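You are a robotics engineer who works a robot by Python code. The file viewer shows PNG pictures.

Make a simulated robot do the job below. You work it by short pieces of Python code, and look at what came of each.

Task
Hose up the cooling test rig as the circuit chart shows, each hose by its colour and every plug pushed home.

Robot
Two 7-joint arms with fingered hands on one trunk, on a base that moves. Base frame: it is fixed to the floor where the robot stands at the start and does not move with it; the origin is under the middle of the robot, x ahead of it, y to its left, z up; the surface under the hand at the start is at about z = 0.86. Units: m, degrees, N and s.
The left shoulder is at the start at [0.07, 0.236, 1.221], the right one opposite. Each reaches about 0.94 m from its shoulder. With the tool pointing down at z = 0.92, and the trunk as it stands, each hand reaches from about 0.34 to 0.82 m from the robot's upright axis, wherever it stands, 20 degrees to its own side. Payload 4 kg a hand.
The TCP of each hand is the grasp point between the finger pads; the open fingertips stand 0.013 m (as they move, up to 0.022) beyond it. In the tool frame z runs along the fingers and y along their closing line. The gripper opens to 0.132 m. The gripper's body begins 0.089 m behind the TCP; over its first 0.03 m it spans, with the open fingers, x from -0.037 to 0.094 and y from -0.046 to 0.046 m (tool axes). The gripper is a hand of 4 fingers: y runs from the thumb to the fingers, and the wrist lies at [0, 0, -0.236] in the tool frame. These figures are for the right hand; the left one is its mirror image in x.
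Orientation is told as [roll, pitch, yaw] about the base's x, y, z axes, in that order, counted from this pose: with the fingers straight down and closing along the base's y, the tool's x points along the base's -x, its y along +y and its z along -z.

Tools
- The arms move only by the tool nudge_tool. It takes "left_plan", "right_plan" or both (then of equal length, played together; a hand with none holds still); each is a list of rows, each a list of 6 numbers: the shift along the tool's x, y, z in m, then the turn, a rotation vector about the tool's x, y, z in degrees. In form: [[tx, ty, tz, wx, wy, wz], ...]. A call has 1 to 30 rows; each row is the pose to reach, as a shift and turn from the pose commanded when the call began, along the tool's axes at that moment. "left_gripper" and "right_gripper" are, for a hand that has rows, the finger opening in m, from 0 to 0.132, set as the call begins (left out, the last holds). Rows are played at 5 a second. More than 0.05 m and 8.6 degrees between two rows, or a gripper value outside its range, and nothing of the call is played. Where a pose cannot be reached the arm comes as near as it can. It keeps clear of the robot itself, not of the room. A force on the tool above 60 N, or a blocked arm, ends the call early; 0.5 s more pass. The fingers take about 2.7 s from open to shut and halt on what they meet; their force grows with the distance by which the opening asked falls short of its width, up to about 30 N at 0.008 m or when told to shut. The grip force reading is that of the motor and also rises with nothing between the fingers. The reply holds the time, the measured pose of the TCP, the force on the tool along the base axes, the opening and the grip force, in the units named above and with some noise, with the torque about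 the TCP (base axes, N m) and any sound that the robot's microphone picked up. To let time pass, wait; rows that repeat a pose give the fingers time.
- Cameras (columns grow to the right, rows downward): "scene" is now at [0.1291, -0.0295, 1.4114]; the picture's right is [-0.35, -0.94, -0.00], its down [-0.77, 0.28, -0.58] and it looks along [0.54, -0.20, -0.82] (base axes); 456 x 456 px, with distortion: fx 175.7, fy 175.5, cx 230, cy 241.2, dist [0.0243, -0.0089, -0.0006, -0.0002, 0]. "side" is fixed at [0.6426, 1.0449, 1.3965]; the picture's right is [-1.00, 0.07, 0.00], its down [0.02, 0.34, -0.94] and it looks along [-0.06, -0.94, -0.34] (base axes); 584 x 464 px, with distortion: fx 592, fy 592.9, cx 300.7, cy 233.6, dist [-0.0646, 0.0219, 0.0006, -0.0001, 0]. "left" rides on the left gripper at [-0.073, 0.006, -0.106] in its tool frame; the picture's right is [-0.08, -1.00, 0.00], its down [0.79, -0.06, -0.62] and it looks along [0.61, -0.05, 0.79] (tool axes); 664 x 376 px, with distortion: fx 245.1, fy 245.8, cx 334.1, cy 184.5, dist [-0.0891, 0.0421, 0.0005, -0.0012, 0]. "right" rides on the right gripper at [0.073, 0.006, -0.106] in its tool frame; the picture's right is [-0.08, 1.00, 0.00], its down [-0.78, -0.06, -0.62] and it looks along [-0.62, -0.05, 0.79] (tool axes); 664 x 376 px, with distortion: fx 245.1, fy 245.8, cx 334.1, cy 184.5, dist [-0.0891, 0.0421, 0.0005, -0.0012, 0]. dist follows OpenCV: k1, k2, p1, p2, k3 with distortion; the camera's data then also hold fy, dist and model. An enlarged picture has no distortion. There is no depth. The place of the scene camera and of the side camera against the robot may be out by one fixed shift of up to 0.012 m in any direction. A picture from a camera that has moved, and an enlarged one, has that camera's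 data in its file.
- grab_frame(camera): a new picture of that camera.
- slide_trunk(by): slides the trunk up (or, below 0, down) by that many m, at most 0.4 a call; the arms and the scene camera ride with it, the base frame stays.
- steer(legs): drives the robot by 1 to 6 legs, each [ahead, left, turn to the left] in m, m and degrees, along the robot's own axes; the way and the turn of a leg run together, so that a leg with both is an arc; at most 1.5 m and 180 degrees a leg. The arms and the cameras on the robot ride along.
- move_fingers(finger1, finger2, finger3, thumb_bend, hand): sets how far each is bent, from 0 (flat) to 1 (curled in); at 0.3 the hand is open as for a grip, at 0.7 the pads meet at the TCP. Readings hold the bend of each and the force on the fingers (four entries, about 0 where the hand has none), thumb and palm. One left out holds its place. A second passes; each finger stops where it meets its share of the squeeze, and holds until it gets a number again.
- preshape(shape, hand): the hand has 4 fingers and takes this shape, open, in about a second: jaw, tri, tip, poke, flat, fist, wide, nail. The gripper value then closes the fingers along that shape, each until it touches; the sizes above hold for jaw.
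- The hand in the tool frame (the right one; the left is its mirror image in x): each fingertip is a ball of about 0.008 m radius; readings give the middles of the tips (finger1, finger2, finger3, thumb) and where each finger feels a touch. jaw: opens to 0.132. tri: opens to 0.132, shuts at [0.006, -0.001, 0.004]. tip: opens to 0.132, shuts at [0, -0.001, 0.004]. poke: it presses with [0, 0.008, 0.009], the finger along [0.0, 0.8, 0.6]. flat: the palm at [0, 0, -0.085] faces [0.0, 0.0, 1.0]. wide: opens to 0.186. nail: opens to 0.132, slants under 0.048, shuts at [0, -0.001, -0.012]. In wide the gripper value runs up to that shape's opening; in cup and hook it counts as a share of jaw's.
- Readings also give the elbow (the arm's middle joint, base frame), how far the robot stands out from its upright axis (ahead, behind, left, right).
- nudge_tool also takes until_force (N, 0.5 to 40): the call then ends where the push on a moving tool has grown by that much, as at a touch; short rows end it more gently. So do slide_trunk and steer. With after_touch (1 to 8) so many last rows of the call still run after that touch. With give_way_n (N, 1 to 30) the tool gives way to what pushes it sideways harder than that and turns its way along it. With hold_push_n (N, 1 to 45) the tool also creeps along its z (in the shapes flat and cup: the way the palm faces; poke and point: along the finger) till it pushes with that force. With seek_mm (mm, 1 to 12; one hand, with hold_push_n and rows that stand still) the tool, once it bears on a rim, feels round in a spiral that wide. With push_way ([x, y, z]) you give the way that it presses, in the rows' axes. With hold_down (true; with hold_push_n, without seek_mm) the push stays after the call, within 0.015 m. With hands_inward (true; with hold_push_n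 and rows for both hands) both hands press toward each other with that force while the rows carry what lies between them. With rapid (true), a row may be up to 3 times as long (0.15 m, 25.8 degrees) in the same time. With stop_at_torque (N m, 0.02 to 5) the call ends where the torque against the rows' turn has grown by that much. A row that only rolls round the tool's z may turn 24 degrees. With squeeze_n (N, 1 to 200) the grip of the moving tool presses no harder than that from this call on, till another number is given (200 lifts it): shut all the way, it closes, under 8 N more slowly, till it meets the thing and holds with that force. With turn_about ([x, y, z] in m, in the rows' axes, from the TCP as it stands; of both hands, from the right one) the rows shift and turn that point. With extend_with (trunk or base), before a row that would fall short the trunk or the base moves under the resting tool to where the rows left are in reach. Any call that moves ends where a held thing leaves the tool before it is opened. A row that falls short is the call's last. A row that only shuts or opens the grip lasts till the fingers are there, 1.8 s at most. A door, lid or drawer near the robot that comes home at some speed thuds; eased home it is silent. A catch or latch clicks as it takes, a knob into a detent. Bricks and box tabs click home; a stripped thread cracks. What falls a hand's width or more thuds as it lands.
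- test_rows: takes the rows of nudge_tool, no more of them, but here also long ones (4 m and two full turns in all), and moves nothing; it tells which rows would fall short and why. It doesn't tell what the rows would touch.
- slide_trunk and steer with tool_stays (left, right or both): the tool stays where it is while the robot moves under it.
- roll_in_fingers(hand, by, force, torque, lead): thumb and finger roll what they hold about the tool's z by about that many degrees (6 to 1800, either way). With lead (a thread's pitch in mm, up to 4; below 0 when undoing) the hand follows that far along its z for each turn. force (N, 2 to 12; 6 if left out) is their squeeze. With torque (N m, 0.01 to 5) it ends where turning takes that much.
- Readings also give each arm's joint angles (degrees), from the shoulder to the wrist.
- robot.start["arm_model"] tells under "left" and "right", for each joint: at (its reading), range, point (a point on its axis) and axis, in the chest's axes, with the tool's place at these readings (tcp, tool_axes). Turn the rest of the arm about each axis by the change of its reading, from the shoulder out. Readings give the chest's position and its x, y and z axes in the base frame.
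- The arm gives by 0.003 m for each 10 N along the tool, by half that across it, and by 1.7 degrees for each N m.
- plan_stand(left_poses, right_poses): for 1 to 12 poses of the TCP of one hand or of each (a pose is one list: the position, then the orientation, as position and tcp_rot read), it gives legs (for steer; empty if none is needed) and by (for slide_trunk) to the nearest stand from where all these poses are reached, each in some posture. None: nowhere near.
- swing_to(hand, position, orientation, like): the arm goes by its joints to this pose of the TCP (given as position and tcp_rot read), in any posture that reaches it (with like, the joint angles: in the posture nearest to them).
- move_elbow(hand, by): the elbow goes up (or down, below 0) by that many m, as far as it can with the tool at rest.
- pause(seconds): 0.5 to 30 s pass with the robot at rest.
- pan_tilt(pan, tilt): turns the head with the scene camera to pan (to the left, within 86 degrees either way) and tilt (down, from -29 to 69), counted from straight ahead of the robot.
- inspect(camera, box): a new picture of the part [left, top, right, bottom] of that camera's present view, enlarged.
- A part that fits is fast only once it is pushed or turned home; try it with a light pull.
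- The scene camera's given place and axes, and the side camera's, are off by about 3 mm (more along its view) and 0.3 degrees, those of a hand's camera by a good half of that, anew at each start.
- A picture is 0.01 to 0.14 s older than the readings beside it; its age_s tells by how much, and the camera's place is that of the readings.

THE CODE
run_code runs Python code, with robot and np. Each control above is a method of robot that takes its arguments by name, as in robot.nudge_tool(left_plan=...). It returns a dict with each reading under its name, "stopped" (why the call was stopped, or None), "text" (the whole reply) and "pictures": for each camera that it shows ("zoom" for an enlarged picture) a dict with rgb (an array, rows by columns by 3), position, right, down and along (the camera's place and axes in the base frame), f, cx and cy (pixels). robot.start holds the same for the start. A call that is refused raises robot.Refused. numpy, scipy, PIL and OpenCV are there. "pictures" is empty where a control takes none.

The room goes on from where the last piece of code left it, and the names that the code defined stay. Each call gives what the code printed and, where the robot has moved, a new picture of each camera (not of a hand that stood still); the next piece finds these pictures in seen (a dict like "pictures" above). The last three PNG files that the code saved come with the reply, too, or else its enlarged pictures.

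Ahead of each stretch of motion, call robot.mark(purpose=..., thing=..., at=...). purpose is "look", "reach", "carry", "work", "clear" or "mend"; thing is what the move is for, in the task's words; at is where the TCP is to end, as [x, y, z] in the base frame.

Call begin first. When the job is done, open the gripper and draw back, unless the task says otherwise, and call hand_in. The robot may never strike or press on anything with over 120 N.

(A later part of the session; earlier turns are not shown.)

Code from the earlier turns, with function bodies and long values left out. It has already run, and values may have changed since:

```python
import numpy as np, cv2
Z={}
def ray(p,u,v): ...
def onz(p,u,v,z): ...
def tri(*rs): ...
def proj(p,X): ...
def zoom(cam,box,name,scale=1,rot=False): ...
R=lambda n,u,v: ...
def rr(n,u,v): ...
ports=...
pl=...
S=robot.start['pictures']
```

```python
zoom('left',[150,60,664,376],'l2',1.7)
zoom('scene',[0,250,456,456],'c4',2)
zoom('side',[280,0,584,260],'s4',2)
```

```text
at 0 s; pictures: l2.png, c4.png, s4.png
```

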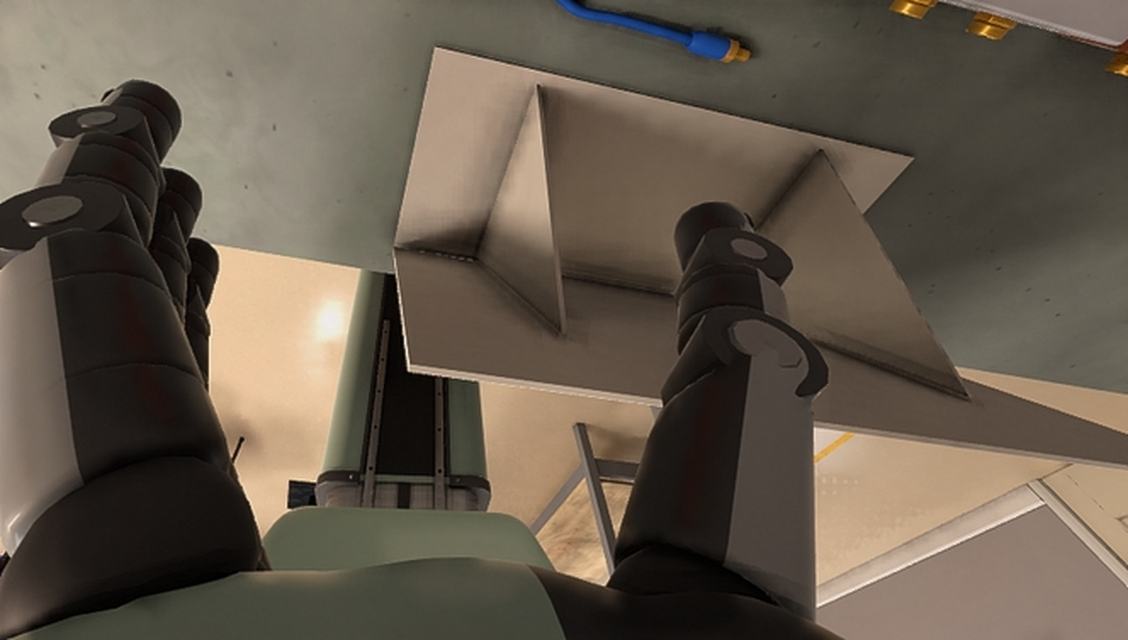

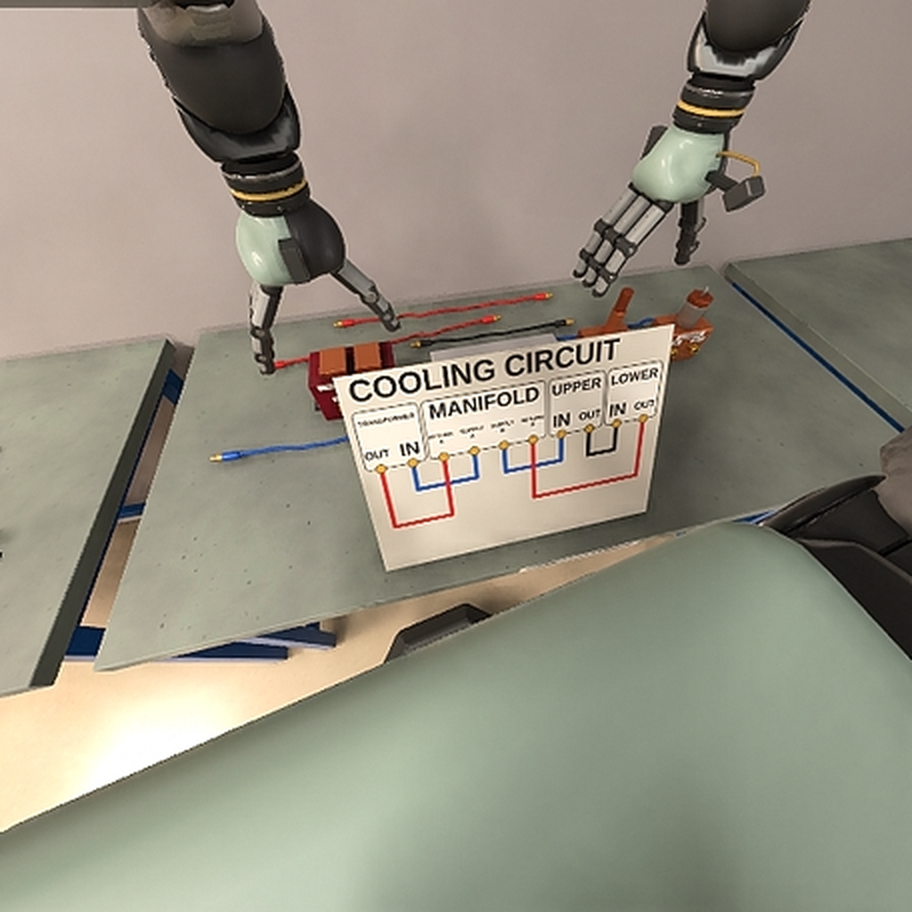

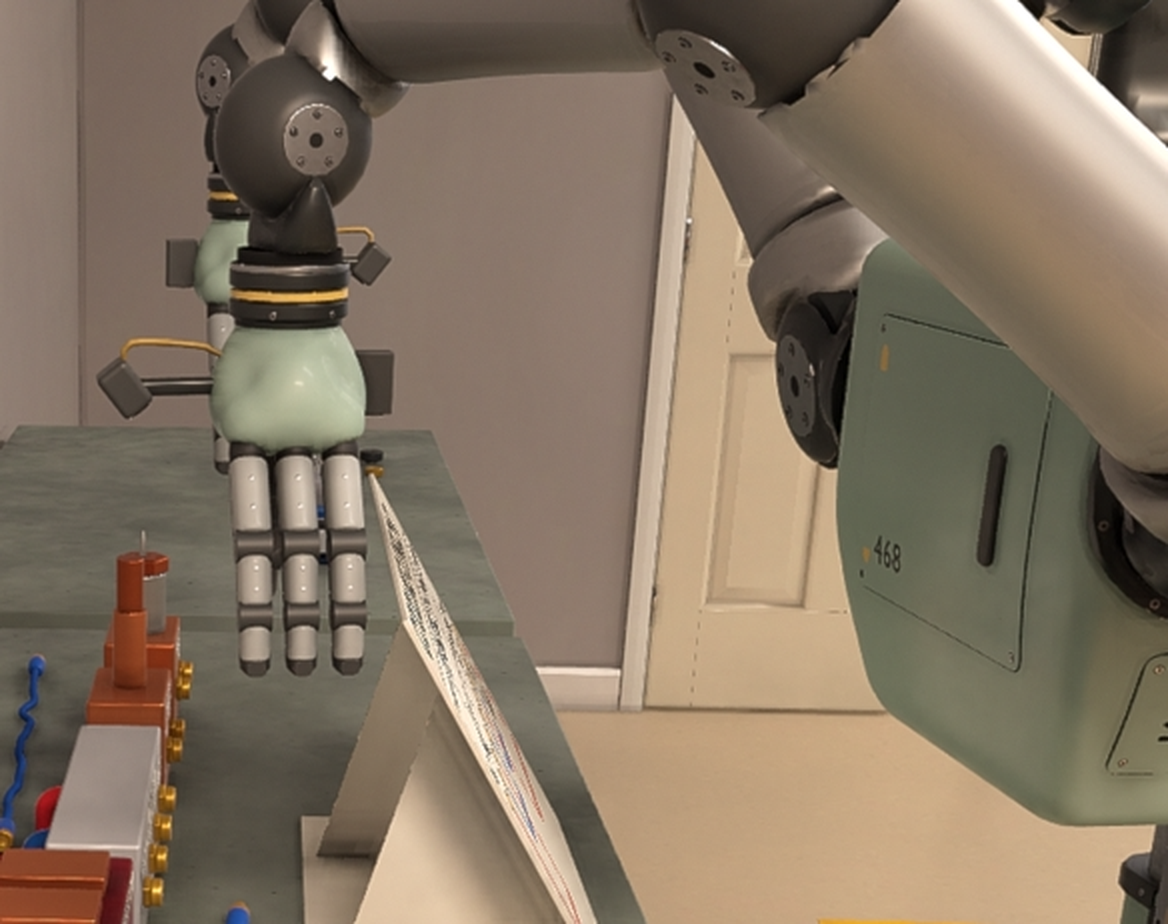

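```python
P={k:tri(*v)[0] for k,v in ports.items()}
xy=np.array([P[k][:2] for k in P]);c=np.polyfit(xy[:,1],xy[:,0],1);print(c,np.degrees(np.arctan(c[0])))
TH=-np.arctan(c[0]); A_=np.array([np.cos(TH),np.sin(TH),0]);B_=np.array([-np.sin(TH),np.cos(TH),0]);Z_=np.array([0,0,1.])
RG=np.array([A_,B_,Z_]).T
ab=lambda X: RG.T@np.array(X,float)
W=lambda a,b,z: RG@np.array([a,b,z],float)
for k in P: print(k,ab(P[k]))
for k,v in pl.items(): print(k,ab(tri(*v)[0]))
def T(n,*r):
    X,e=tri(*r);print(n,ab(X),np.round(e,4))
T('gus1 foot',R('l2',539,84),R('s3',857,747))
T('gus1 top',R('l2',564,334),R('s3',1070,160))
T('gus2 foot',R('l2',822,151),R('s3',839,466))
print('gus2 top',[ab(onz(Z['l2'],970,398,z)) for z in (1.04,1.06,1.08)])
T('chart tl',R('c2',453,493),R('s1',860,122),R('l2',408,371))
T('chart tr',R('c3',709,421),R('s4',370,473))
print('table front',ab(onz(Z['l2'],215,245,.862)),ab(onz(Z['l2'],1128,394,.862)),ab(onz(Z['c4'],96,665,.862)),ab(onz(S['side'],527,435,.862)))
print('table back',ab(onz(Z['c4'],198,332,.862)),ab(onz(Z['c4'],712,266,.862)),ab(onz(S['side'],66,415,.862)),ab(onz(Z['r4'],0,527,.862)),ab(onz(Z['r4'],1000,565,.862)))
T('trafo top front left',R('c2',375,522),R('s3',453,663))
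T('trafo top back left',R('c2',379,415),R('s3',151,656))
T('trafo top front right',R('r5',758,349),R('s3',487,474))
T('trafo block',R('c2',409,483),R('s3',421,590))
T('manif top front right',rr('r1',944,226),R('s3',541,222))
T('manif top back right',R('r4',436,122),R('s3',388,219))
T('manif top front left',R('l1',466,82),R('s3',500,451))
T('upper top front left',R('r3',1031,240),R('s3',549,181))
T('upper top back left',R('r3',1034,412),R('s3',403,179))
T('upper top front right',R('r3',689,220),R('s3',559,113))
T('upper rod',R('r3',787,517),R('s2',506,26),R('c3',568,319))
T('lower rod',R('r3',78,443),R('s1',596,31),R('c3',812,303))
T('lower top front left',R('r3',426,205),R('s3',570,66))
T('lower top front right',R('r3',69,183),R('s3',576,14))
print('valves',ab(onz(Z['s3'],305,380,.9)),ab(onz(Z['s3'],280,450,.9)))
print('plug',[ab(onz(Z['r4'],u,v,.871)) for u,v in [(518,385),(551,385),(572,385),(630,384),(644,384),(600,366),(600,403),(700,374),(700,391),(535,376),(535,395)]])
for u,v in [(838,500),(870,690),(1050,822),(1135,870),(1150,920)]:
    o,d=R('s4',u,v)
    print((u,v),[o+d*(y-o[1])/d[1] for y in (0.1,0.0,-0.1)])
print('base',[onz(Z['c4'],465,604,z) for z in (.1,.2,.3)],[onz(Z['c4'],398,630,z) for z in (.1,.2,.3)])
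print('leg',[ab(onz(Z['c4'],335,640,z)) for z in (0,.2)])
```

```text
[0.1444 0.5548] 8.218540394484966
T_OUT [0.5482 0.1033 0.9016]
T_IN [0.5483 0.0431 0.9022]
RET_A [ 0.5497 -0.1024  0.9046]
SUP_A [ 0.5499 -0.1644  0.9033]
SUP_B [ 0.5499 -0.2241  0.9045]
RET_B [ 0.5501 -0.2833  0.9047]
U_IN [ 0.5489 -0.396   0.9065]
U_OUT [ 0.5489 -0.4446  0.9081]
L_IN [ 0.5487 -0.5587  0.906 ]
L_OUT [ 0.5485 -0.6055  0.9082]
blueN_R [ 0.5023 -0.1641  0.8697]
blueN_L [0.512  0.3561 0.8741]
blueF_L [ 0.6725 -0.2614  0.8733]
blueF_R [ 0.6999 -0.7625  0.8771]
black_R [ 0.7272 -0.4223  0.8719]
black_L [ 0.7231 -0.025   0.8753]
red1_R [ 0.7801 -0.2582  0.87  ]
red1_L [0.7254 0.2834 0.8695]
red2_R [ 0.8356 -0.4111  0.8712]
red2_L [0.8328 0.1448 0.8743]
gus1 foot [ 0.4455 -0.0209  0.8664] [0.0021 0.0021]
gus1 top [ 0.3852 -0.0221  1.0651] [0.0016 0.0016]
gus2 foot [ 0.4463 -0.272   0.8679] [0.0014 0.0014]
gus2 top [array([ 0.3595, -0.3344,  1.04  ]), array([ 0.3791, -0.2916,  1.06  ]), array([ 0.3988, -0.2489,  1.08  ])]
chart tl [0.4126 0.0676 1.1275] [0.0056 0.0019 0.0047]
chart tr [ 0.4133 -0.3446  1.1295] [0.0039 0.0039]
table front [0.2266 0.2343 0.862 ] [ 0.2372 -0.9062  0.862 ] [0.2271 0.4511 0.862 ] [0.2256 0.448  0.862 ]
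table back [0.8841 0.463  0.862 ] [ 0.8754 -0.8989  0.862 ] [0.8764 0.453  0.862 ] [ 0.8836 -0.4733  0.862 ] [ 0.8803 -0.0322  0.862 ]
trafo top front left [0.557  0.1597 0.9689] [0.0038 0.0038]
trafo top back left [0.6398 0.1607 0.9689] [0.0034 0.0034]
trafo top front right [0.5615 0.0001 0.9656] [0.0002 0.0002]
trafo block [0.5682 0.138  0.9815] [0.0029 0.0029]
manif top front right [ 0.5619 -0.3161  0.9494] [0.0003 0.0003]
manif top back right [ 0.6197 -0.3151  0.9487] [0.0015 0.0015]
manif top front left [ 0.563  -0.0691  0.9472] [0.0013 0.0013]
upper top front left [ 0.562  -0.3727  0.9491] [0.0005 0.0005]
upper top back left [ 0.6194 -0.3718  0.9483] [0.0007 0.0007]
upper top front right [ 0.5622 -0.4668  0.9509] [0. 0.]
upper rod [ 0.5902 -0.4158  1.0483] [0.0039 0.0045 0.0068]
lower rod [ 0.5895 -0.5799  1.0355] [0.0024 0.0037 0.0048]
lower top front left [ 0.5612 -0.5362  0.953 ] [0.0004 0.0004]
lower top front right [ 0.5623 -0.6306  0.9523] [0.0003 0.0003]
valves [ 0.6484 -0.2658  0.9   ] [ 0.649  -0.1898  0.9   ]
plug [array([ 0.7792, -0.2631,  0.871 ]), array([ 0.7784, -0.2504,  0.871 ]), array([ 0.7778, -0.2423,  0.871 ]), array([ 0.7759, -0.22  ,  0.871 ]), array([ 0.7756, -0.2146,  0.871 ]), array([ 0.7675, -0.2332,  0.871 ]), array([ 0.7865, -0.2298,  0.871 ]), array([ 0.7691, -0.1942,  0.871 ]), array([ 0.7778, -0.1922,  0.871 ]), array([ 0.7742, -0.2572,  0.871 ]), array([ 0.784 , -0.2558,  0.871 ])]
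(838, 500) [array([0.2345, 0.1   , 1.2084]), array([0.1914, 0.    , 1.1885]), array([ 0.1482, -0.1   ,  1.1686])]
(870, 690) [array([0.2068, 0.1   , 1.1144]), array([0.1607, 0.    , 1.0845]), array([ 0.1146, -0.1   ,  1.0547])]
(1050, 822) [array([0.1042, 0.1   , 1.043 ]), array([0.0472, 0.    , 1.0056]), array([-0.0097, -0.1   ,  0.9682])]
(1135, 870) [array([0.0549, 0.1   , 1.0157]), array([-0.0073,  0.    ,  0.9754]), array([-0.0695, -0.1   ,  0.9351])]
(1150, 920) [array([0.042 , 0.1   , 0.9877]), array([-0.0216,  0.    ,  0.9444]), array([-0.0852, -0.1   ,  0.9011])]
base [array([ 0.2713, -0.0988,  0.1   ]), array([ 0.2605, -0.0935,  0.2   ]), array([ 0.2496, -0.0882,  0.3   ])] [array([0.277 , 0.1314, 0.1   ]), array([0.2657, 0.1192, 0.2   ]), array([0.2545, 0.1069, 0.3   ])]
leg [array([0.2809, 0.3986, 0.    ]), array([0.2598, 0.3406, 0.2   ])]
at 0 s; pictures: none, as the robot has not moved
```

```python
from scipy.spatial.transform import Rotation as Rot, Slerp
from scipy.optimize import least_squares
AM=robot.start['arm_model']
R0=np.diag([-1.,1,-1])
def Rof(rpy): return Rot.from_euler('xyz',rpy,degrees=True).as_matrix()@R0
def rpyof(Rm): return Rot.from_matrix(Rm@R0).as_euler('xyz',degrees=True)
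def rodr(ax,t):
    K=np.array([[0,-ax[2],ax[1]],[ax[2],0,-ax[0]],[-ax[1],ax[0],0]]);return np.eye(3)+np.sin(t)*K+(1-np.cos(t))*K@K
for h in AM:
    AM[h]['ax']=[np.array(a)/np.linalg.norm(a) for a in AM[h]['axis']]
def fk(h,q):
    m=AM[h];Rm=np.eye(3);t=np.zeros(3);pts=[]
    for i in range(7):
        p=np.array(m['point'][i]);pts.append(Rm@p+t)
        Ri=rodr(m['ax'][i],np.radians(q[i]-m['at'][i]))
        t=Rm@(p-Ri@p)+t;Rm=Rm@Ri
    return Rm@np.array(m['tcp'])+t,Rm@np.array(m['tool_axes']).T,np.array(pts)
def ik(h,p,Rm,q0,elb=None,w=0.02):
    lo,hi=np.array(AM[h]['range']).T
    q0=np.clip(q0,lo+1.01,hi-1.01)
    def f(q):
        a,b,pts=fk(h,q)
        e=[(a-p)*100,Rot.from_matrix(b@Rm.T).as_rotvec()*30,(q-q0)*w*0.05]
        if elb is not None: e.append((pts[3]-elb)*1.0)
        return np.concatenate(e)
    s=least_squares(f,q0,bounds=(lo+1,hi-1),x_scale=30,max_nfev=60)
    a,b,pts=fk(h,s.x)
    return s.x,np.linalg.norm(a-p),np.degrees(np.linalg.norm(Rot.from_matrix(b@Rm.T).as_rotvec())),pts
THD=np.degrees(TH)
def Ryaw(y,roll=0,pitch=0):  # orientation told in rig axes -> base
    return RG@Rof([roll,pitch,y])
def segd(p,q,r,s,n=25):
    a=np.linspace(p,q,n);b=np.linspace(r,s,60)
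    return np.min(np.linalg.norm(a[:,None]-b[None],axis=2))
CT=(np.array([.413,-.35,1.128]),np.array([.413,.07,1.128]))
def chartclear(pts):
    return min(segd(pts[1],pts[3],*CT)-.055,segd(pts[3],pts[4],*CT)-.045,segd(pts[4],pts[5],*CT)-.045)
qs={'left':np.array(robot.start['left_joint angles']),'right':np.array(robot.start['right_joint angles'])}
def trial(base,jobs):
    ch=np.array(base)
    for h in ['left','right']:
        q=qs[h].copy()
        for (a,b,z,y) in jobs[h]:
            sg=1 if h=='left' else -1
            best=None
            for q0 in [q,np.array([60,70,-40*sg,80,-20,40,100]),np.array([60,70,40*sg,80,-20,40,-100]),np.array([60,60,-60,80,-40,-40,0]),np.array([60,60,60,80,-40,40,0])]:
                r=ik(h,np.array([a,b,z])-ch,Rof([0,0,y]),q0,elb=np.array([.25,.5*sg,.1]))
                sc=r[1]*100+r[2]*.3+np.linalg.norm(r[3][3]-np.array([.25,.5*sg,.1]))
                if best is None or sc<best[0]-1e-3: best=(sc,r)
            q,ep,er,pts=best[1]
            print(h,(a,b,z,y),np.round(q),round(ep,4),round(er,1),'elb',np.round(pts[3]+ch,2),'clr',round(chartclear(pts+ch),3))
trial([.13,0,1.35],{'left':[(.512,.32,.88,-90),(.52,.043,.913,180),(.73,.25,.88,-90),(.52,.103,.913,180)],'right':[(.502,-.13,.88,-90),(.52,-.164,.913,0),(.78,-.225,.88,-90),(.52,-.102,.913,0)]})
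print()
trial([.13,-.2,1.35],{'left':[(.833,.11,.88,-90),(.52,-.283,.913,180),(.723,-.06,.88,-90)],'right':[(.835,-.375,.88,-90),(.52,-.605,.913,0),(.727,-.39,.88,-90)]})
```

```text
left (0.512, 0.32, 0.88, -90) [  95.   60. -129.  119.  -57.  -14.  144.] 0.0 0.0 elb [0.39 0.53 1.35] clr 0.224
left (0.52, 0.043, 0.913, 180) [  91.   15. -116.  112.  -66.   -8.   95.] 0.0 0.0 elb [0.54 0.3  1.35] clr 0.064
left (0.73, 0.25, 0.88, -90) [  91.   27. -125.   72.  -57.   11.  137.] 0.0 0.0 elb [0.52 0.37 1.34] clr 0.268
left (0.52, 0.103, 0.913, 180) [  94.   24. -120.  118.  -63.   -9.   91.] 0.0 0.0 elb [0.53 0.35 1.36] clr 0.069
right (0.502, -0.13, 0.88, -90) [ 69.  35. -96. 117. -81. -23. 171.] 0.0001 0.0 elb [ 0.48 -0.41  1.24] clr 0.045
right (0.52, -0.164, 0.913, 0) [  95.   35. -122.  121.  -62.  -11.   82.] 0.0 0.0 elb [ 0.5  -0.41  1.36] clr 0.064
right (0.78, -0.225, 0.88, -90) [  89.   17. -129.   54.  -56.   21.  135.] 0.0 0.0 elb [ 0.54 -0.31  1.32] clr 0.151
right (0.52, -0.102, 0.913, 0) [  94.   24. -120.  118.  -63.  -10.   90.] 0.0 0.0 elb [ 0.52 -0.35  1.36] clr 0.064

left (0.833, 0.11, 0.88, -90) [ 70.  11. -17.   3. -50. -63.  42.] 0.0 0.0 elb [0.53 0.1  1.26] clr 0.104
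left (0.52, -0.283, 0.913, 180) [  88.   -5. -111.   94.  -70.   -4.   99.] 0.0 0.0 elb [ 0.54 -0.02  1.33] clr 0.064
left (0.723, -0.06, 0.88, -90) [  88.   17. -119.   70.  -61.    8.  146.] 0.0 0.0 elb [0.54 0.11 1.32] clr 0.15
right (0.835, -0.375, 0.88, -90) [ 70.   0. -20.   4. -49. -64.  53.] 0.0 0.0 elb [ 0.53 -0.43  1.26] clr 0.121
right (0.52, -0.605, 0.913, 0) [-54. 127.   9. 117. -37.  -0.  48.] 0.0 0.0 elb [ 0.39 -0.71  1.45] clr 0.232
right (0.727, -0.39, 0.88, -90) [  84.   24. -112.   70.  -66.    4.  137.] 0.0 0.0 elb [ 0.52 -0.55  1.31] clr 0.195
at 0 s; pictures: none, as the robot has not moved
```

```python
T('mast',R('l2',488,485),R('s4',1122,862))
for n,a,b in [('r5',(266,73),(388,82)),('l1',(484,261),(394,241)),('c2',(72,747),(160,734)),('r5',(891,560),(804,562)),('r4',(518,385),(644,384)),('r4',(568,152),(428,151)),('r4',(83,258),(216,264)),('r4',(128,470),(244,475)),('c2',(455,326),(519,320)),('c2',(697,392),(762,382))]:
    p,q=ab(onz(Z[n],*a,.871)),ab(onz(Z[n],*b,.871));d=p-q
    print(n,p,round(np.linalg.norm(d),4),round(np.degrees(np.arctan2(d[1],d[0])),1))
def sweep(h,base,a,b,z,y):
    ch=np.array(base);sg=1 if h=='left' else -1
    for e in [(.3,.4,.25),(.3,.5,.1),(.2,.5,0),(.15,.5,-.1)]:
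        q,ep,er,pts=ik(h,np.array([a,b,z])-ch,Rof([0,0,y]),np.array([90,30,-115,100,-60,0,130.]),elb=np.array(e)*[1,sg,1])
        print(h,base,np.round(q),round(ep,4),round(er,1),'elb',np.round(pts[3]+ch,2),'clr',round(chartclear(pts+ch),3))
for base in [(0,0,1.31),(0,0.05,1.4),(.06,.03,1.35),(.12,.03,1.31),(.12,.03,1.4)]:
    sweep('right',base,.502,-.13,.88,-90);print()
```

```text
mast [-0.0507 -0.1226  0.9321] [0.0031 0.0031]
r5 [ 0.5016 -0.1646  0.871 ] 0.0492 -90.0
l1 [ 0.503  -0.1633  0.871 ] 0.0493 -88.3
c2 [0.5097 0.358  0.871 ] 0.0474 88.0
r5 [0.7236 0.2807 0.871 ] 0.0481 95.4
r4 [ 0.7792 -0.2631  0.871 ] 0.0486 -85.7
r4 [ 0.673  -0.2609  0.871 ] 0.0473 93.2
r4 [ 0.7285 -0.4271  0.871 ] 0.0475 -89.6
r4 [ 0.8356 -0.4151  0.871 ] 0.0472 -89.9
c2 [0.8319 0.1456 0.871 ] 0.0477 86.2
c2 [ 0.722  -0.0242  0.871 ] 0.0474 90.6
right (0, 0, 1.31) [ 107.   16. -139.  101.  -44.    9.  171.] 0.0 0.0 elb [ 0.4  -0.31  1.39] clr 0.041
right (0, 0, 1.31) [  95.   25. -119.   98.  -63.    1.  162.] 0.0 0.0 elb [ 0.39 -0.36  1.32] clr 0.044
right (0, 0, 1.31) [  82.   29. -100.   95.  -77.   -8.  156.] 0.0 0.0 elb [ 0.38 -0.38  1.26] clr 0.045
right (0, 0, 1.31) [ 76.  29. -91.  94. -83. -13. 154.] 0.0 0.0 elb [ 0.37 -0.38  1.23] clr 0.045

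right (0, 0.05, 1.4) [  97.   18. -146.   93.  -36.    5.  164.] 0.0 0.0 elb [ 0.4  -0.27  1.42] clr 0.043
right (0, 0.05, 1.4) [  88.   27. -127.   91.  -52.   -3.  154.] 0.0 0.0 elb [ 0.39 -0.32  1.37] clr 0.044
right (0, 0.05, 1.4) [  74.   32. -105.   88.  -66.  -12.  145.] 0.0 0.0 elb [ 0.36 -0.34  1.31] clr 0.045
right (0, 0.05, 1.4) [ 60.  33. -81.  85. -79. -24. 137.] 0.0 0.0 elb [ 0.33 -0.35  1.25] clr 0.045

right (0.06, 0.03, 1.35) [ 102.   23. -140.  110.  -44.   -3.  171.] 0.0001 0.0 elb [ 0.45 -0.32  1.4 ] clr 0.045
right (0.06, 0.03, 1.35) [  93.   30. -125.  108.  -57.   -7.  165.] 0.0 0.0 elb [ 0.44 -0.36  1.35] clr 0.045
right (0.06, 0.03, 1.35) [  78.   36. -104.  106.  -72.  -15.  159.] 0.0 0.0 elb [ 0.42 -0.38  1.28] clr 0.045
right (0.06, 0.03, 1.35) [ 66.  37. -87. 104. -83. -21. 156.] 0.0 0.0 elb [ 0.4  -0.39  1.23] clr 0.045

right (0.12, 0.03, 1.31) [  79.   40. -101.  122.  -79.  -16.  171.] 0.0002 0.0 elb [ 0.47 -0.4   1.25] clr 0.045
right (0.12, 0.03, 1.31) [  79.   40. -100.  122.  -79.  -16.  171.] 0.0001 0.0 elb [ 0.47 -0.4   1.25] clr 0.045
right (0.12, 0.03, 1.31) [  78.   40. -100.  122.  -80.  -17.  171.] 0.0 0.0 elb [ 0.47 -0.4   1.25] clr 0.045
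right (0.12, 0.03, 1.31) [ 75.  40. -95. 121. -83. -18. 170.] 0.0 0.0 elb [ 0.46 -0.41  1.23] clr 0.045

right (0.12, 0.03, 1.4) [  92.   25. -137.  113.  -45.  -15.  171.] 0.0 0.0 elb [ 0.51 -0.33  1.39] clr 0.045
right (0.12, 0.03, 1.4) [  87.   30. -130.  113.  -52.  -17.  168.] 0.0 0.0 elb [ 0.5  -0.36  1.37] clr 0.045
right (0.12, 0.03, 1.4) [  72.   37. -108.  111.  -67.  -24.  161.] 0.0 0.0 elb [ 0.46 -0.39  1.3 ] clr 0.045
right (0.12, 0.03, 1.4) [ 54.  39. -84. 109. -82. -32. 156.] 0.0 0.0 elb [ 0.42 -0.4   1.23] clr 0.045
at 0 s; pictures: none, as the robot has not moved
```

```python
LAST={}
def show(r,hands=('left','right')):
    LAST.update({k:v for k,v in r.items() if k!='pictures'})
    print('t',r['time_s'],'stopped',r['stopped'])
    for h in hands:
        Rm=RG.T@Rof(r[h+'_tcp_rot'])
        print(h,'ab',ab(r[h+'_position']),'rpy',np.round(rpyof(Rm),1),'F',np.round(ab(r[h+'_wrist_force']),1),'w',r[h+'_grip_width'],'gf',r[h+'_gripper_force'],'ff',r[h+'_finger forces'],'q',r[h+'_joint angles'],'elb',np.round(ab(r[h+'_elbow']),2))
robot.mark(purpose='reach',thing='near blue hose',at=list(W(.502,-.13,1.2)))
r=robot.slide_trunk(by=0.16);show(r)
r=robot.steer(legs=[[0.11,0.022,-8.1]]);show(r);print(r['robot x, y, heading'],r['chest position'],r['stands out'])
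r=robot.pan_tilt(pan=-8,tilt=58);print(r['text'])
```

```text
t 2.5 stopped None
left ab [0.4827 0.0653 1.2873] rpy [0.  0.1 8.2] F [ 0.2 -0.1  0.6] w 0.1317 gf 0.1 ff [0.1, 0.0, 0.0, 0.0, 0.0, 0.0] q [128.6, 8.9, -102.2, 91.6, -83.6, 37.9, -99.3] elb [0.3  0.3  1.59]
right ab [ 0.5069 -0.3428  1.3112] rpy [0.1 0.3 8.1] F [-0.5  0.5  0.4] w 0.132 gf 0.0 ff [0.0, 0.0, 0.1, 0.0, 0.0, 0.0] q [-11.5, 138.0, 18.2, 105.7, -75.1, 44.8, 35.0] elb [ 0.22 -0.43  1.63]
t 4.5 stopped None
left ab [0.5947 0.0277 1.2878] rpy [0.2 0.2 0.1] F [0.3 0.6 0. ] w 0.1317 gf 0.1 ff [0.0, 0.0, 0.0, 0.0, 0.0, 0.0] q [128.7, 9.0, -102.1, 91.8, -83.7, 37.9, -99.2] elb [0.45 0.29 1.59]
right ab [ 0.5618 -0.3815  1.3116] rpy [0.1 0.1 0.1] F [ 0.2  0.7 -0.3] w 0.132 gf 0.0 ff [0.0, 0.0, 0.0, 0.0, 0.0, 0.1] q [-11.4, 138.0, 18.2, 105.7, -75.1, 44.9, 34.9] elb [ 0.26 -0.43  1.63]
[0.1074, 0.0126, -8.0] [0.1164, 0.0112, 1.3802] [0.587, 0.288, 0.322, 0.545]
time_s: 5.6
left_position: [0.5916, -0.0561, 1.2877]
left_tcp_rot: [0.2, 0.1, -8.1]
left_wrist_force: [0.2, -0.4, -0.3]
left_moment: [0.02, -0.02, 0.01]
left_grip_width: 0.1317
left_gripper_force: 0.2
left_shape: jaw
left_bend: [0.3, 0.3, 0.3, 0.3]
left_finger forces: [0.1, 0.0, 0.0, 0.0, 0.1, 0.0]
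left_fingertips: [[-0.0234, 0.0739, 0.0048], [0.0008, 0.0744, 0.0047], [0.0232, 0.0734, 0.0055], [-0.0006, -0.0762, 0.0042]]
left_joint angles: [128.7, 8.9, -102.2, 91.6, -83.7, 37.9, -99.3]
left_elbow: [0.491, 0.2221, 1.5906]
right_position: [0.501, -0.458, 1.3116]
right_tcp_rot: [0.1, 0.0, -8.1]
right_wrist_force: [1.2, -0.3, -0.4]
right_moment: [0.0, -0.03, 0.01]
right_grip_width: 0.132
right_gripper_force: 0.0
right_shape: jaw
right_bend: [0.3, 0.3, 0.3, 0.3]
right_finger forces: [0.0, 0.0, 0.0, 0.0, 0.0, 0.0]
right_fingertips: [[0.0226, 0.0734, 0.0051], [0.0, 0.0736, 0.0054], [-0.0228, 0.0743, 0.0046], [-0.0002, -0.0743, 0.0043]]
right_joint angles: [-11.5, 138.1, 18.2, 105.5, -75.1, 44.9, 34.9]
right_elbow: [0.1991, -0.4654, 1.6349]
trunk travel left (down, up): [-0.86, 0.08]
robot x, y, heading: [0.1071, 0.0126, -8.0]
stands out: [0.587, 0.288, 0.322, 0.545]
chest position: [0.1143, 0.0125, 1.3807]
chest axes: [[0.9901, -0.1407, -0.0032], [0.1407, 0.9901, 0.0014], [0.003, -0.0019, 1.0]]
head pan, tilt: [-8.0, 57.9]
at 6 s; pictures: scene, right, left, side
```

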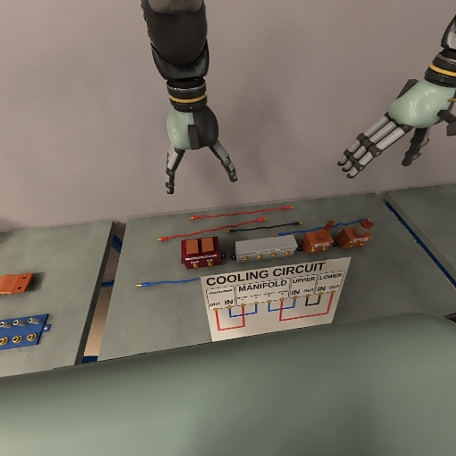

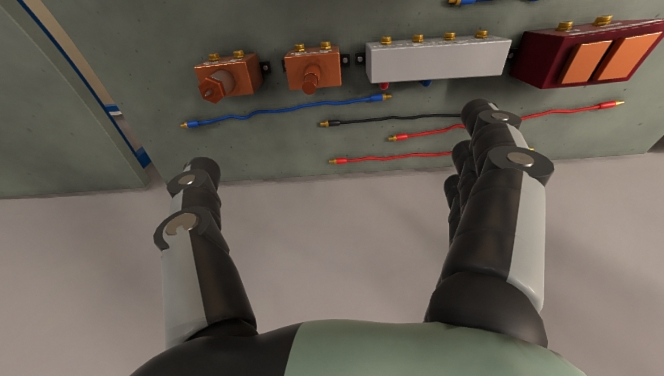

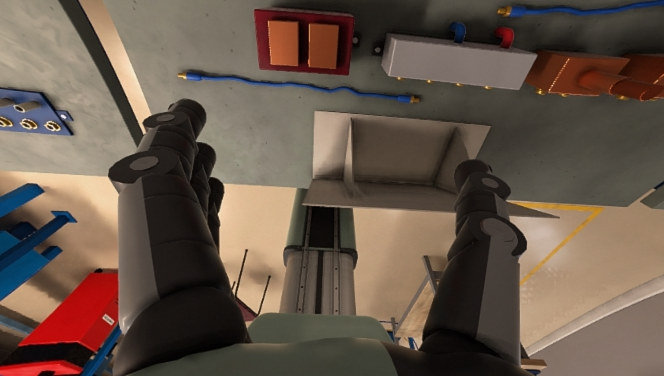

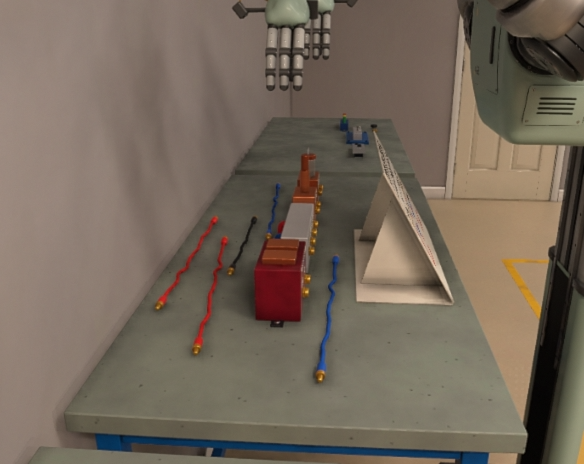

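```python
zoom('scene',[170,200,310,290],'c5',2)
zoom('right',[300,20,530,175],'r6',1.7)
zoom('left',[380,0,600,130],'l3',1.7)
```

```text
at 6 s; pictures: c5.png, r6.png, l3.png
```

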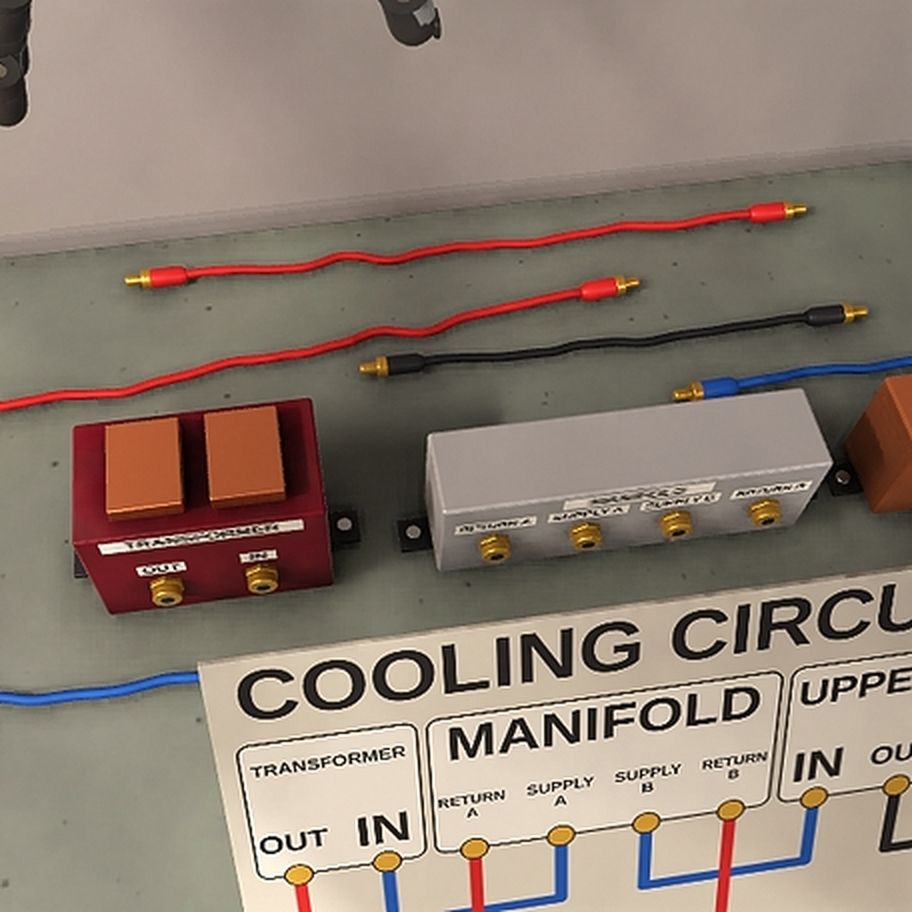

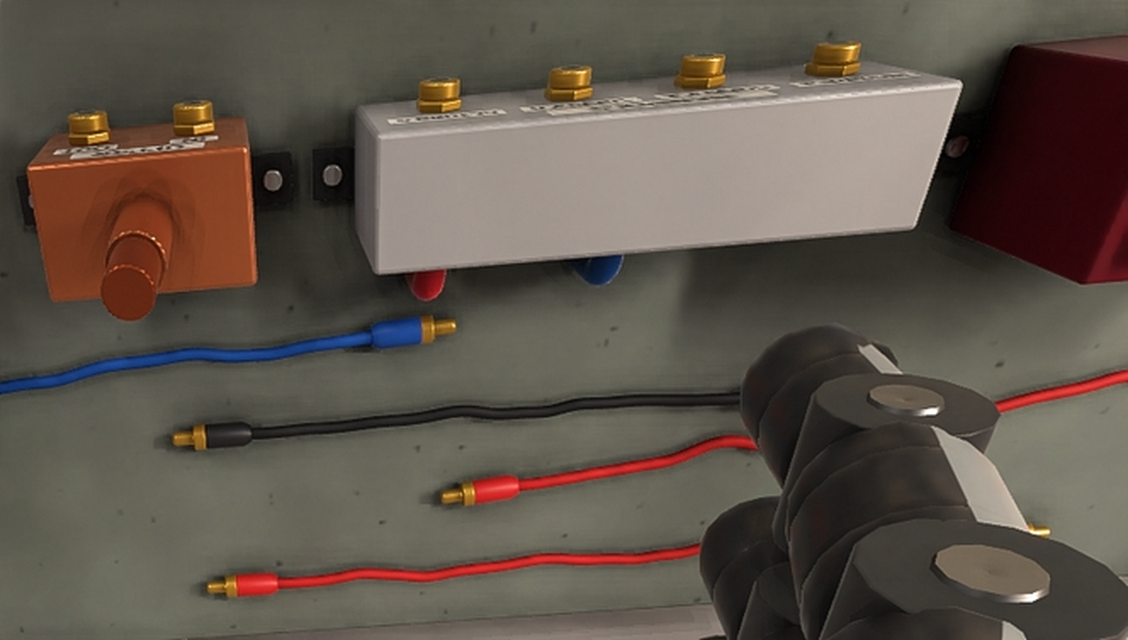

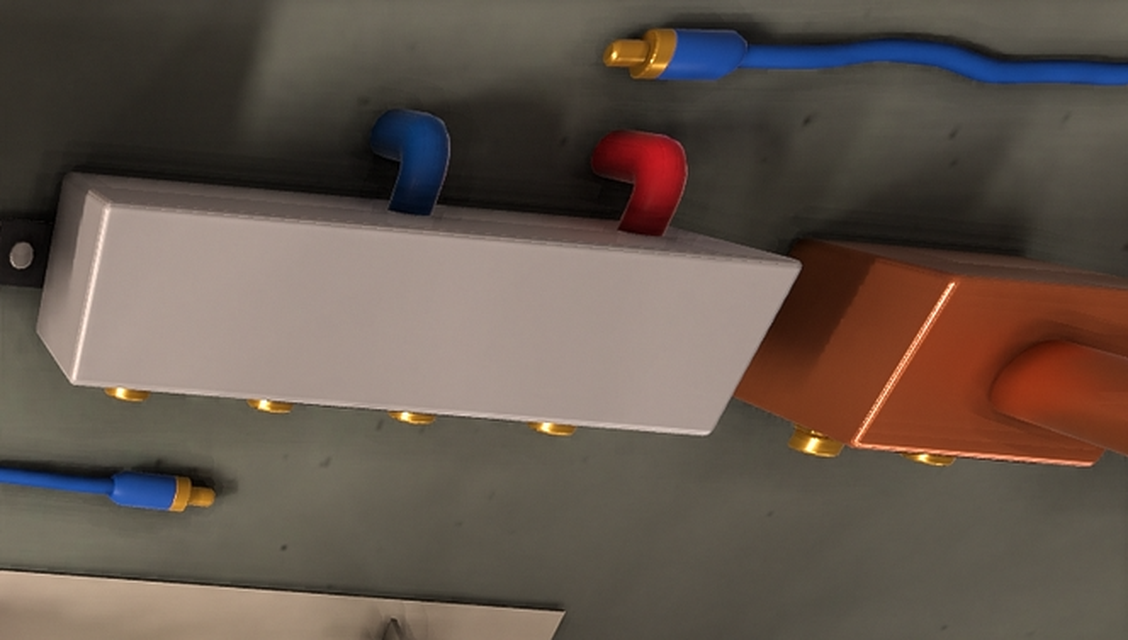

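```python
T('blueN_R',R('l3',214,497),R('r5',266,73),R('l1',484,261))
T('blueF_L',R('l3',606,53),R('r6',456,326),R('r4',568,152))
T('SUP_A',R('r6',701,57),rr('r1',196,335),R('c5',587,541))
T('SUP_A',R('r6',701,57),rr('r1',196,335),R('l1',594,167))
T('RET_B',R('r6',440,81),rr('r1',784,371),R('l1',829,232))
print(ab(onz(Z['c5'],587,541,.904)),ab(onz(Z['c5'],262,586,.904)),ab(onz(Z['c5'],167,598,.904)),ab(onz(Z['c5'],496,554,.904)))
def chest(r=None):
    r=r or LAST
    return np.array(r['chest position']),np.array(r['chest axes']).T
def ikw(h,pab,Rab,q0,elb=None):
    c,C=chest()
    q,ep,er,pts=ik(h,C.T@(RG@np.array(pab)-c),C.T@RG@Rab,np.array(q0,float),elb=elb)
    return q,ep,er,(RG.T@(C@pts.T+c[:,None])).T
def fkw(h,q):
    c,C=chest();p,Rm,pts=fk(h,q)
    return RG.T@(C@p+c),RG.T@C@Rm,(RG.T@(C@pts.T+c[:,None])).T
def simswing(h,q1):
    q0=np.array(LAST[h+'_joint angles'])
    for s in np.linspace(0,1,9):
        p,Rm,pts=fkw(h,q0+(q1-q0)*s);print(np.round(p,2),np.round(Rm[:,2],2),'elb',np.round(pts[3],2),'clr',round(chartclear(pts),3))
show(r)
qL=ikw('left',(.511,.322,1.02),Rof([0,0,-92]),[95,50,-125,110,-57,-14,144],elb=np.array([.3,.5,.05]));print(qL[:3]);simswing('left',qL[0])
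qR=ikw('right',(.515,-.128,1.19),Rof([0,0,-90]),[95,30,-115,110,-70,-14,150],elb=np.array([.25,-.5,.15]));print(qR[:3]);simswing('right',qR[0])
```

```text
blueN_R [ 0.5024 -0.1639  0.8695] [0.0003 0.0005 0.0006]
blueF_L [ 0.6753 -0.2607  0.8672] [0.0003 0.0005 0.0006]
SUP_A [ 0.5543 -0.1569  0.8854] [0.0029 0.0013 0.0017]
SUP_A [ 0.5506 -0.1648  0.901 ] [0.0009 0.0012 0.0009]
RET_B [ 0.5509 -0.2836  0.9031] [0.0004 0.0013 0.0015]
[ 0.5471 -0.1513  0.904 ] [0.5442 0.0579 0.904 ] [0.5442 0.1173 0.904 ] [ 0.546  -0.0917  0.904 ]
t 5.6 stopped None
left ab [0.5935 0.029  1.2877] rpy [0.2 0.1 0.1] F [ 0.3 -0.4 -0.3] w 0.1317 gf 0.2 ff [0.1, 0.0, 0.0, 0.0, 0.1, 0.0] q [128.7, 8.9, -102.2, 91.6, -83.7, 37.9, -99.3] elb [0.45 0.29 1.59]
right ab [ 0.5613 -0.3817  1.3116] rpy [0.1 0.  0.1] F [ 1.2 -0.1 -0.4] w 0.132 gf 0.0 ff [0.0, 0.0, 0.0, 0.0, 0.0, 0.0] q [-11.5, 138.1, 18.2, 105.5, -75.1, 44.9, 34.9] elb [ 0.26 -0.43  1.63]
(array([ 111.4813,   57.5658, -127.0903,  126.4471,  -68.2917,   -1.6675,  152.7185]), np.float64(4.928801661660893e-06), np.float64(0.0008323052360127481))
[0.59 0.03 1.29] [ 0.  0. -1.] elb [0.45 0.29 1.59] clr 0.342
[0.61 0.08 1.26] [ 0.02  0.01 -1.  ] elb [0.46 0.33 1.58] clr 0.343
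[0.62 0.12 1.23] [ 0.04  0.02 -1.  ] elb [0.46 0.36 1.56] clr 0.343
[0.62 0.17 1.19] [ 0.05  0.03 -1.  ] elb [0.46 0.4  1.54] clr 0.328
[0.62 0.21 1.16] [ 0.04  0.03 -1.  ] elb [0.45 0.43 1.52] clr 0.309
[0.6  0.24 1.12] [ 0.04  0.03 -1.  ] elb [0.44 0.47 1.5 ] clr 0.291
[0.58 0.28 1.08] [ 0.03  0.03 -1.  ] elb [0.42 0.5  1.48] clr 0.275
[0.55 0.3  1.05] [ 0.02  0.02 -1.  ] elb [0.4  0.52 1.46] clr 0.263
[0.51 0.32 1.02] [-0.  0. -1.] elb [0.38 0.55 1.44] clr 0.254
(array([ 119.8234,   40.8672, -101.9429,  124.7828,  -83.    ,   24.5215,  171.    ]), np.float64(0.013336539162698455), np.float64(2.8924307461778613))
[ 0.56 -0.38  1.31] [ 0. -0. -1.] elb [ 0.26 -0.43  1.63] clr 0.29
[ 0.52 -0.44  1.3 ] [ 0.09  0.14 -0.99] elb [ 0.19 -0.49  1.59] clr 0.29
[ 0.5  -0.44  1.25] [ 0.14  0.31 -0.94] elb [ 0.16 -0.53  1.52] clr 0.29
[ 0.5  -0.39  1.21] [ 0.13  0.48 -0.87] elb [ 0.17 -0.55  1.44] clr 0.281
[ 0.52 -0.31  1.18] [ 0.07  0.59 -0.81] elb [ 0.21 -0.55  1.39] clr 0.233
[ 0.53 -0.23  1.18] [-0.04  0.61 -0.8 ] elb [ 0.28 -0.54  1.36] clr 0.222
[ 0.53 -0.16  1.18] [-0.12  0.51 -0.85] elb [ 0.35 -0.51  1.38] clr 0.23
[ 0.52 -0.13  1.18] [-0.13  0.3  -0.94] elb [ 0.41 -0.46  1.44] clr 0.248
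[ 0.53 -0.14  1.19] [-0.03  0.02 -1.  ] elb [ 0.43 -0.41  1.52] clr 0.277
at 6 s; pictures: none, as the robot has not moved
```

```python
qR=ikw('right',(.53,-.14,1.19),Rof([0,0,-55]),[95,30,-115,110,-70,-14,150],elb=np.array([.25,-.5,.15]));print(qR[:3])
qL=ikw('left',(.511,.322,1.10),Rof([0,0,-85]),[95,50,-125,110,-57,-14,144],elb=np.array([.3,.5,.1]));print(qL[:3])
assert qR[1]<1e-3 and qL[1]<1e-3
robot.mark(purpose='reach',thing='near blue hose, left plug',at=list(W(.511,.322,1.10)))
r=robot.preshape(shape='tip',hand='left')
r=robot.swing_to(hand='left',position=list(W(.511,.322,1.10)),orientation=list(rpyof(Ryaw(-85))),like=list(qL[0]));show(r,['left'])
robot.mark(purpose='reach',thing='near blue hose, right plug',at=list(W(.53,-.14,1.19)))
r=robot.preshape(shape='tip',hand='right')
r=robot.swing_to(hand='right',position=list(W(.53,-.14,1.19)),orientation=list(rpyof(Ryaw(-55))),like=list(qR[0]));show(r);print(r['text'])
```

```text
(array([ 124.3314,   40.0543, -107.6249,  125.6379,  -79.0454,   23.9849,  138.9791]), np.float64(8.496524514212477e-06), np.float64(0.0017962101734978041))
(array([ 123.5893,   58.8335, -124.5522,  130.0254,  -75.4771,    9.5537,  162.1302]), np.float64(7.420261393930353e-06), np.float64(0.0013131946396569998))
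t 12.9 stopped None
left ab [0.5122 0.3219 1.0998] rpy [  0.1   0.1 -85.1] F [-0.3 -1.6 -0.2] w 0.1318 gf 0.1 ff [0.0, 0.0, 0.0, 0.1, 0.1, 0.0] q [124.8, 59.0, -126.1, 130.8, -74.7, 9.4, 162.4] elb [0.35 0.55 1.48]
t 20.3 stopped None
left ab [0.5114 0.3223 1.0997] rpy [  0.1   0.  -85.1] F [0.3 0.2 0.4] w 0.1318 gf 0.0 ff [0.0, 0.0, 0.1, 0.1, 0.0, 0.0] q [126.5, 58.6, -127.4, 131.0, -74.1, 10.1, 162.5] elb [0.35 0.55 1.48]
right ab [ 0.5314 -0.1402  1.19  ] rpy [ -0.1   0.4 -54.9] F [-0.3 -0.8 -0.1] w 0.132 gf 0.1 ff [0.0, 0.0, 0.0, 0.0, 0.1, 0.0] q [127.9, 39.7, -111.2, 126.6, -75.8, 25.3, 139.9] elb [ 0.41 -0.41  1.54]
time_s: 20.3
left_position: [0.5522, 0.2459, 1.0997]
left_tcp_rot: [0.1, 0.0, -93.3]
left_wrist_force: [0.3, 0.2, 0.4]
left_moment: [-0.01, 0.0, 0.04]
left_grip_width: 0.1318
left_gripper_force: 0.0
left_shape: tip
left_bend: [0.0, 0.3, 0.0, 0.3]
left_finger forces: [0.0, 0.0, 0.1, 0.1, 0.0, 0.0]
left_fingertips: [[-0.0232, 0.1029, -0.0127], [0.0008, 0.0744, 0.0047], [0.0235, 0.1028, -0.0114], [0.0001, -0.0755, 0.004]]
left_joint angles: [126.5, 58.6, -127.4, 131.0, -74.1, 10.1, 162.5]
left_elbow: [0.4243, 0.4959, 1.4822]
right_position: [0.5059, -0.2147, 1.19]
right_tcp_rot: [-0.1, 0.4, -63.1]
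right_wrist_force: [-0.4, -0.8, -0.1]
right_moment: [0.02, -0.03, -0.03]
right_grip_width: 0.132
right_gripper_force: 0.1
right_shape: tip
right_bend: [0.01, 0.3, 0.01, 0.3]
right_finger forces: [0.0, 0.0, 0.0, 0.0, 0.1, 0.0]
right_fingertips: [[0.023, 0.1029, -0.0126], [0.0, 0.0736, 0.0054], [-0.0225, 0.1032, -0.013], [-0.0006, -0.0758, 0.0031]]
right_joint angles: [127.9, 39.7, -111.2, 126.6, -75.8, 25.3, 139.9]
right_elbow: [0.3481, -0.4602, 1.5448]
trunk travel left (down, up): [-0.86, 0.08]
robot x, y, heading: [0.1071, 0.0126, -8.0]
stands out: [0.533, 0.288, 0.597, 0.51]
chest position: [0.1142, 0.0142, 1.3781]
chest axes: [[0.9901, -0.1407, -0.0031], [0.1407, 0.9901, -0.0004], [0.0031, 0.0, 1.0]]
head pan, tilt: [-8.0, 57.9]
at 20 s; pictures: scene, right, left, side
```

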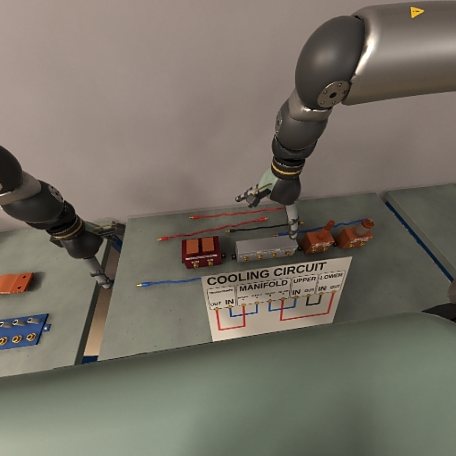

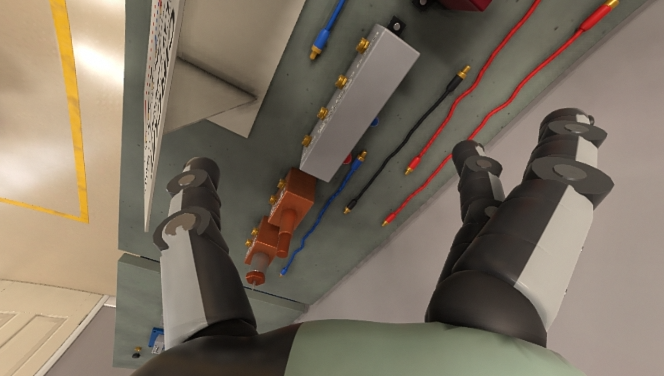

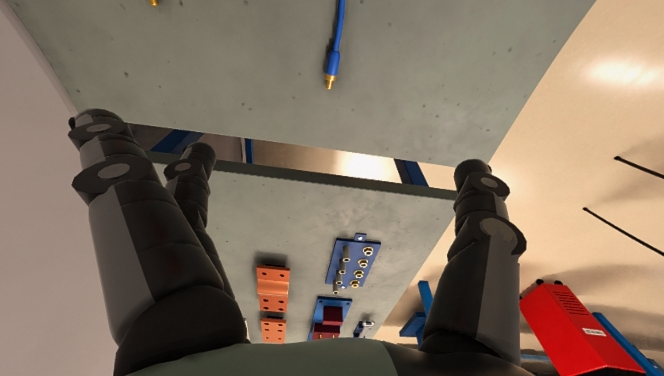

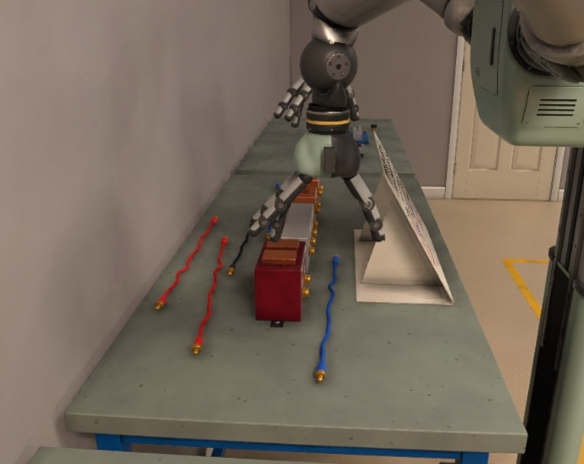

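```python
from scipy.interpolate import PchipInterpolator
CMD={'left':(np.array([.511,.322,1.10]),Rof([0,0,-85])),'right':(np.array([.53,-.14,1.19]),Rof([0,0,-55]))}
def meas(h,r=None):
    r=r or LAST
    return ab(r[h+'_position']),RG.T@Rof(r[h+'_tcp_rot'])
def sync(h): CMD[h]=meas(h)
def wp(a,b,z,yaw,roll=0,pitch=0): # roll/pitch about the hand's own (yawed) axes
    return (np.array([a,b,z],float),Rof([roll,pitch,yaw]))
def curve(h,wps,n,ts=None,ease=True):
    L=[CMD[h]]+list(wps)
    e=np.array([rpyof(x[1]) for x in L]);e[:,2]=np.degrees(np.unwrap(np.radians(e[:,2])))
    X=np.hstack([np.array([x[0] for x in L]),e])
    if ts is None:
        d=np.maximum(np.linalg.norm(np.diff(X[:,:3],axis=0),axis=1)/.05,np.linalg.norm(np.diff(e,axis=0),axis=1)/8.6)+1e-6
        ts=np.r_[0,np.cumsum(d)]/d.sum()
    else: ts=np.r_[0,ts]
    s=np.arange(1,n+1)/n
    if ease: s=0.5*s+0.5*(3*s*s-2*s**3)
    Y=PchipInterpolator(ts,X)(s) if len(L)>2 else X[0]+np.outer(s,X[1]-X[0])
    return [(y[:3],Rof(y[3:])) for y in Y]
def torows(h,poses):
    p0,Ra=CMD[h]
    return [list(map(float,np.r_[Ra.T@(p-p0),np.degrees(Rot.from_matrix(Ra.T@Rm).as_rotvec())])) for p,Rm in poses]
def okrows(h,poses,dl,da):
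    L=[CMD[h]]+poses
    return all(np.linalg.norm(L[i+1][0]-L[i][0])<=dl and np.degrees(Rot.from_matrix(L[i][1].T@L[i+1][1]).magnitude())<=da for i in range(len(poses)))
def plan(left=None,right=None,ts=None,dl=.035,da=8.0,nmin=1,ease=True):
    H={h:w for h,w in (('left',left),('right',right)) if w}
    for n in range(nmin,31):
        C={h:curve(h,w,n,ts,ease) for h,w in H.items()}
        if all(okrows(h,C[h],dl,da) for h in C): return C
    raise Exception('too long')
def test(**k):
    C=plan(**k);r=robot.test_rows(**{h+'_plan':torows(h,C[h]) for h in C});print(len(list(C.values())[0]),'rows:',r['text'][:700]);return C
def go(left=None,right=None,ts=None,dl=.035,da=8.0,nmin=1,ease=True,hold=0,quiet=False,**kw):
    C=plan(left,right,ts,dl,da,nmin,ease)
    for h in C: C[h]=C[h]+[C[h][-1]]*hold
    r=robot.nudge_tool(**{h+'_plan':torows(h,C[h]) for h in C},**kw)
    if quiet: LAST.update({k:v for k,v in r.items() if k!='pictures'})
    else: show(r,list(C))
    for h in C:
        if r['stopped'] or kw.get('hold_push_n') or kw.get('give_way_n') or np.linalg.norm(meas(h)[0]-C[h][-1][0])>.006: sync(h)
        else: CMD[h]=C[h][-1]
    ex=[l for l in r['text'].split('\n') if l.split(':')[0] not in r]
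    if ex: print('NOTE',ex)
    for k in r:
        if k not in robot.start: print(k,r[k])
    return r
Lw=[wp(.511,.322,.95,-92)];Rw=[wp(.515,-.132,1.08,-68),wp(.504,-.128,.985,-86)]
C=test(left=Lw,right=Rw)
C=test(right=Rw+[wp(.502,-.128,.88,-89)])
```

```text
8 rows: every row is in reach
left fingertips at the last pose, as now bent (base frame): [[0.649, 0.205, 0.962], [0.625, 0.233, 0.945], [0.657, 0.25, 0.962], [0.477, 0.259, 0.946]]
right fingertips at the last pose, as now bent (base frame): [[0.585, -0.183, 0.998], [0.554, -0.204, 0.98], [0.582, -0.229, 0.998], [0.405, -0.193, 0.981]]
11 rows: every row is in reach
right fingertips at the last pose, as now bent (base frame): [[0.584, -0.189, 0.893], [0.552, -0.208, 0.875], [0.578, -0.234, 0.893], [0.403, -0.189, 0.876]]
at 20 s; pictures: scene, side
```

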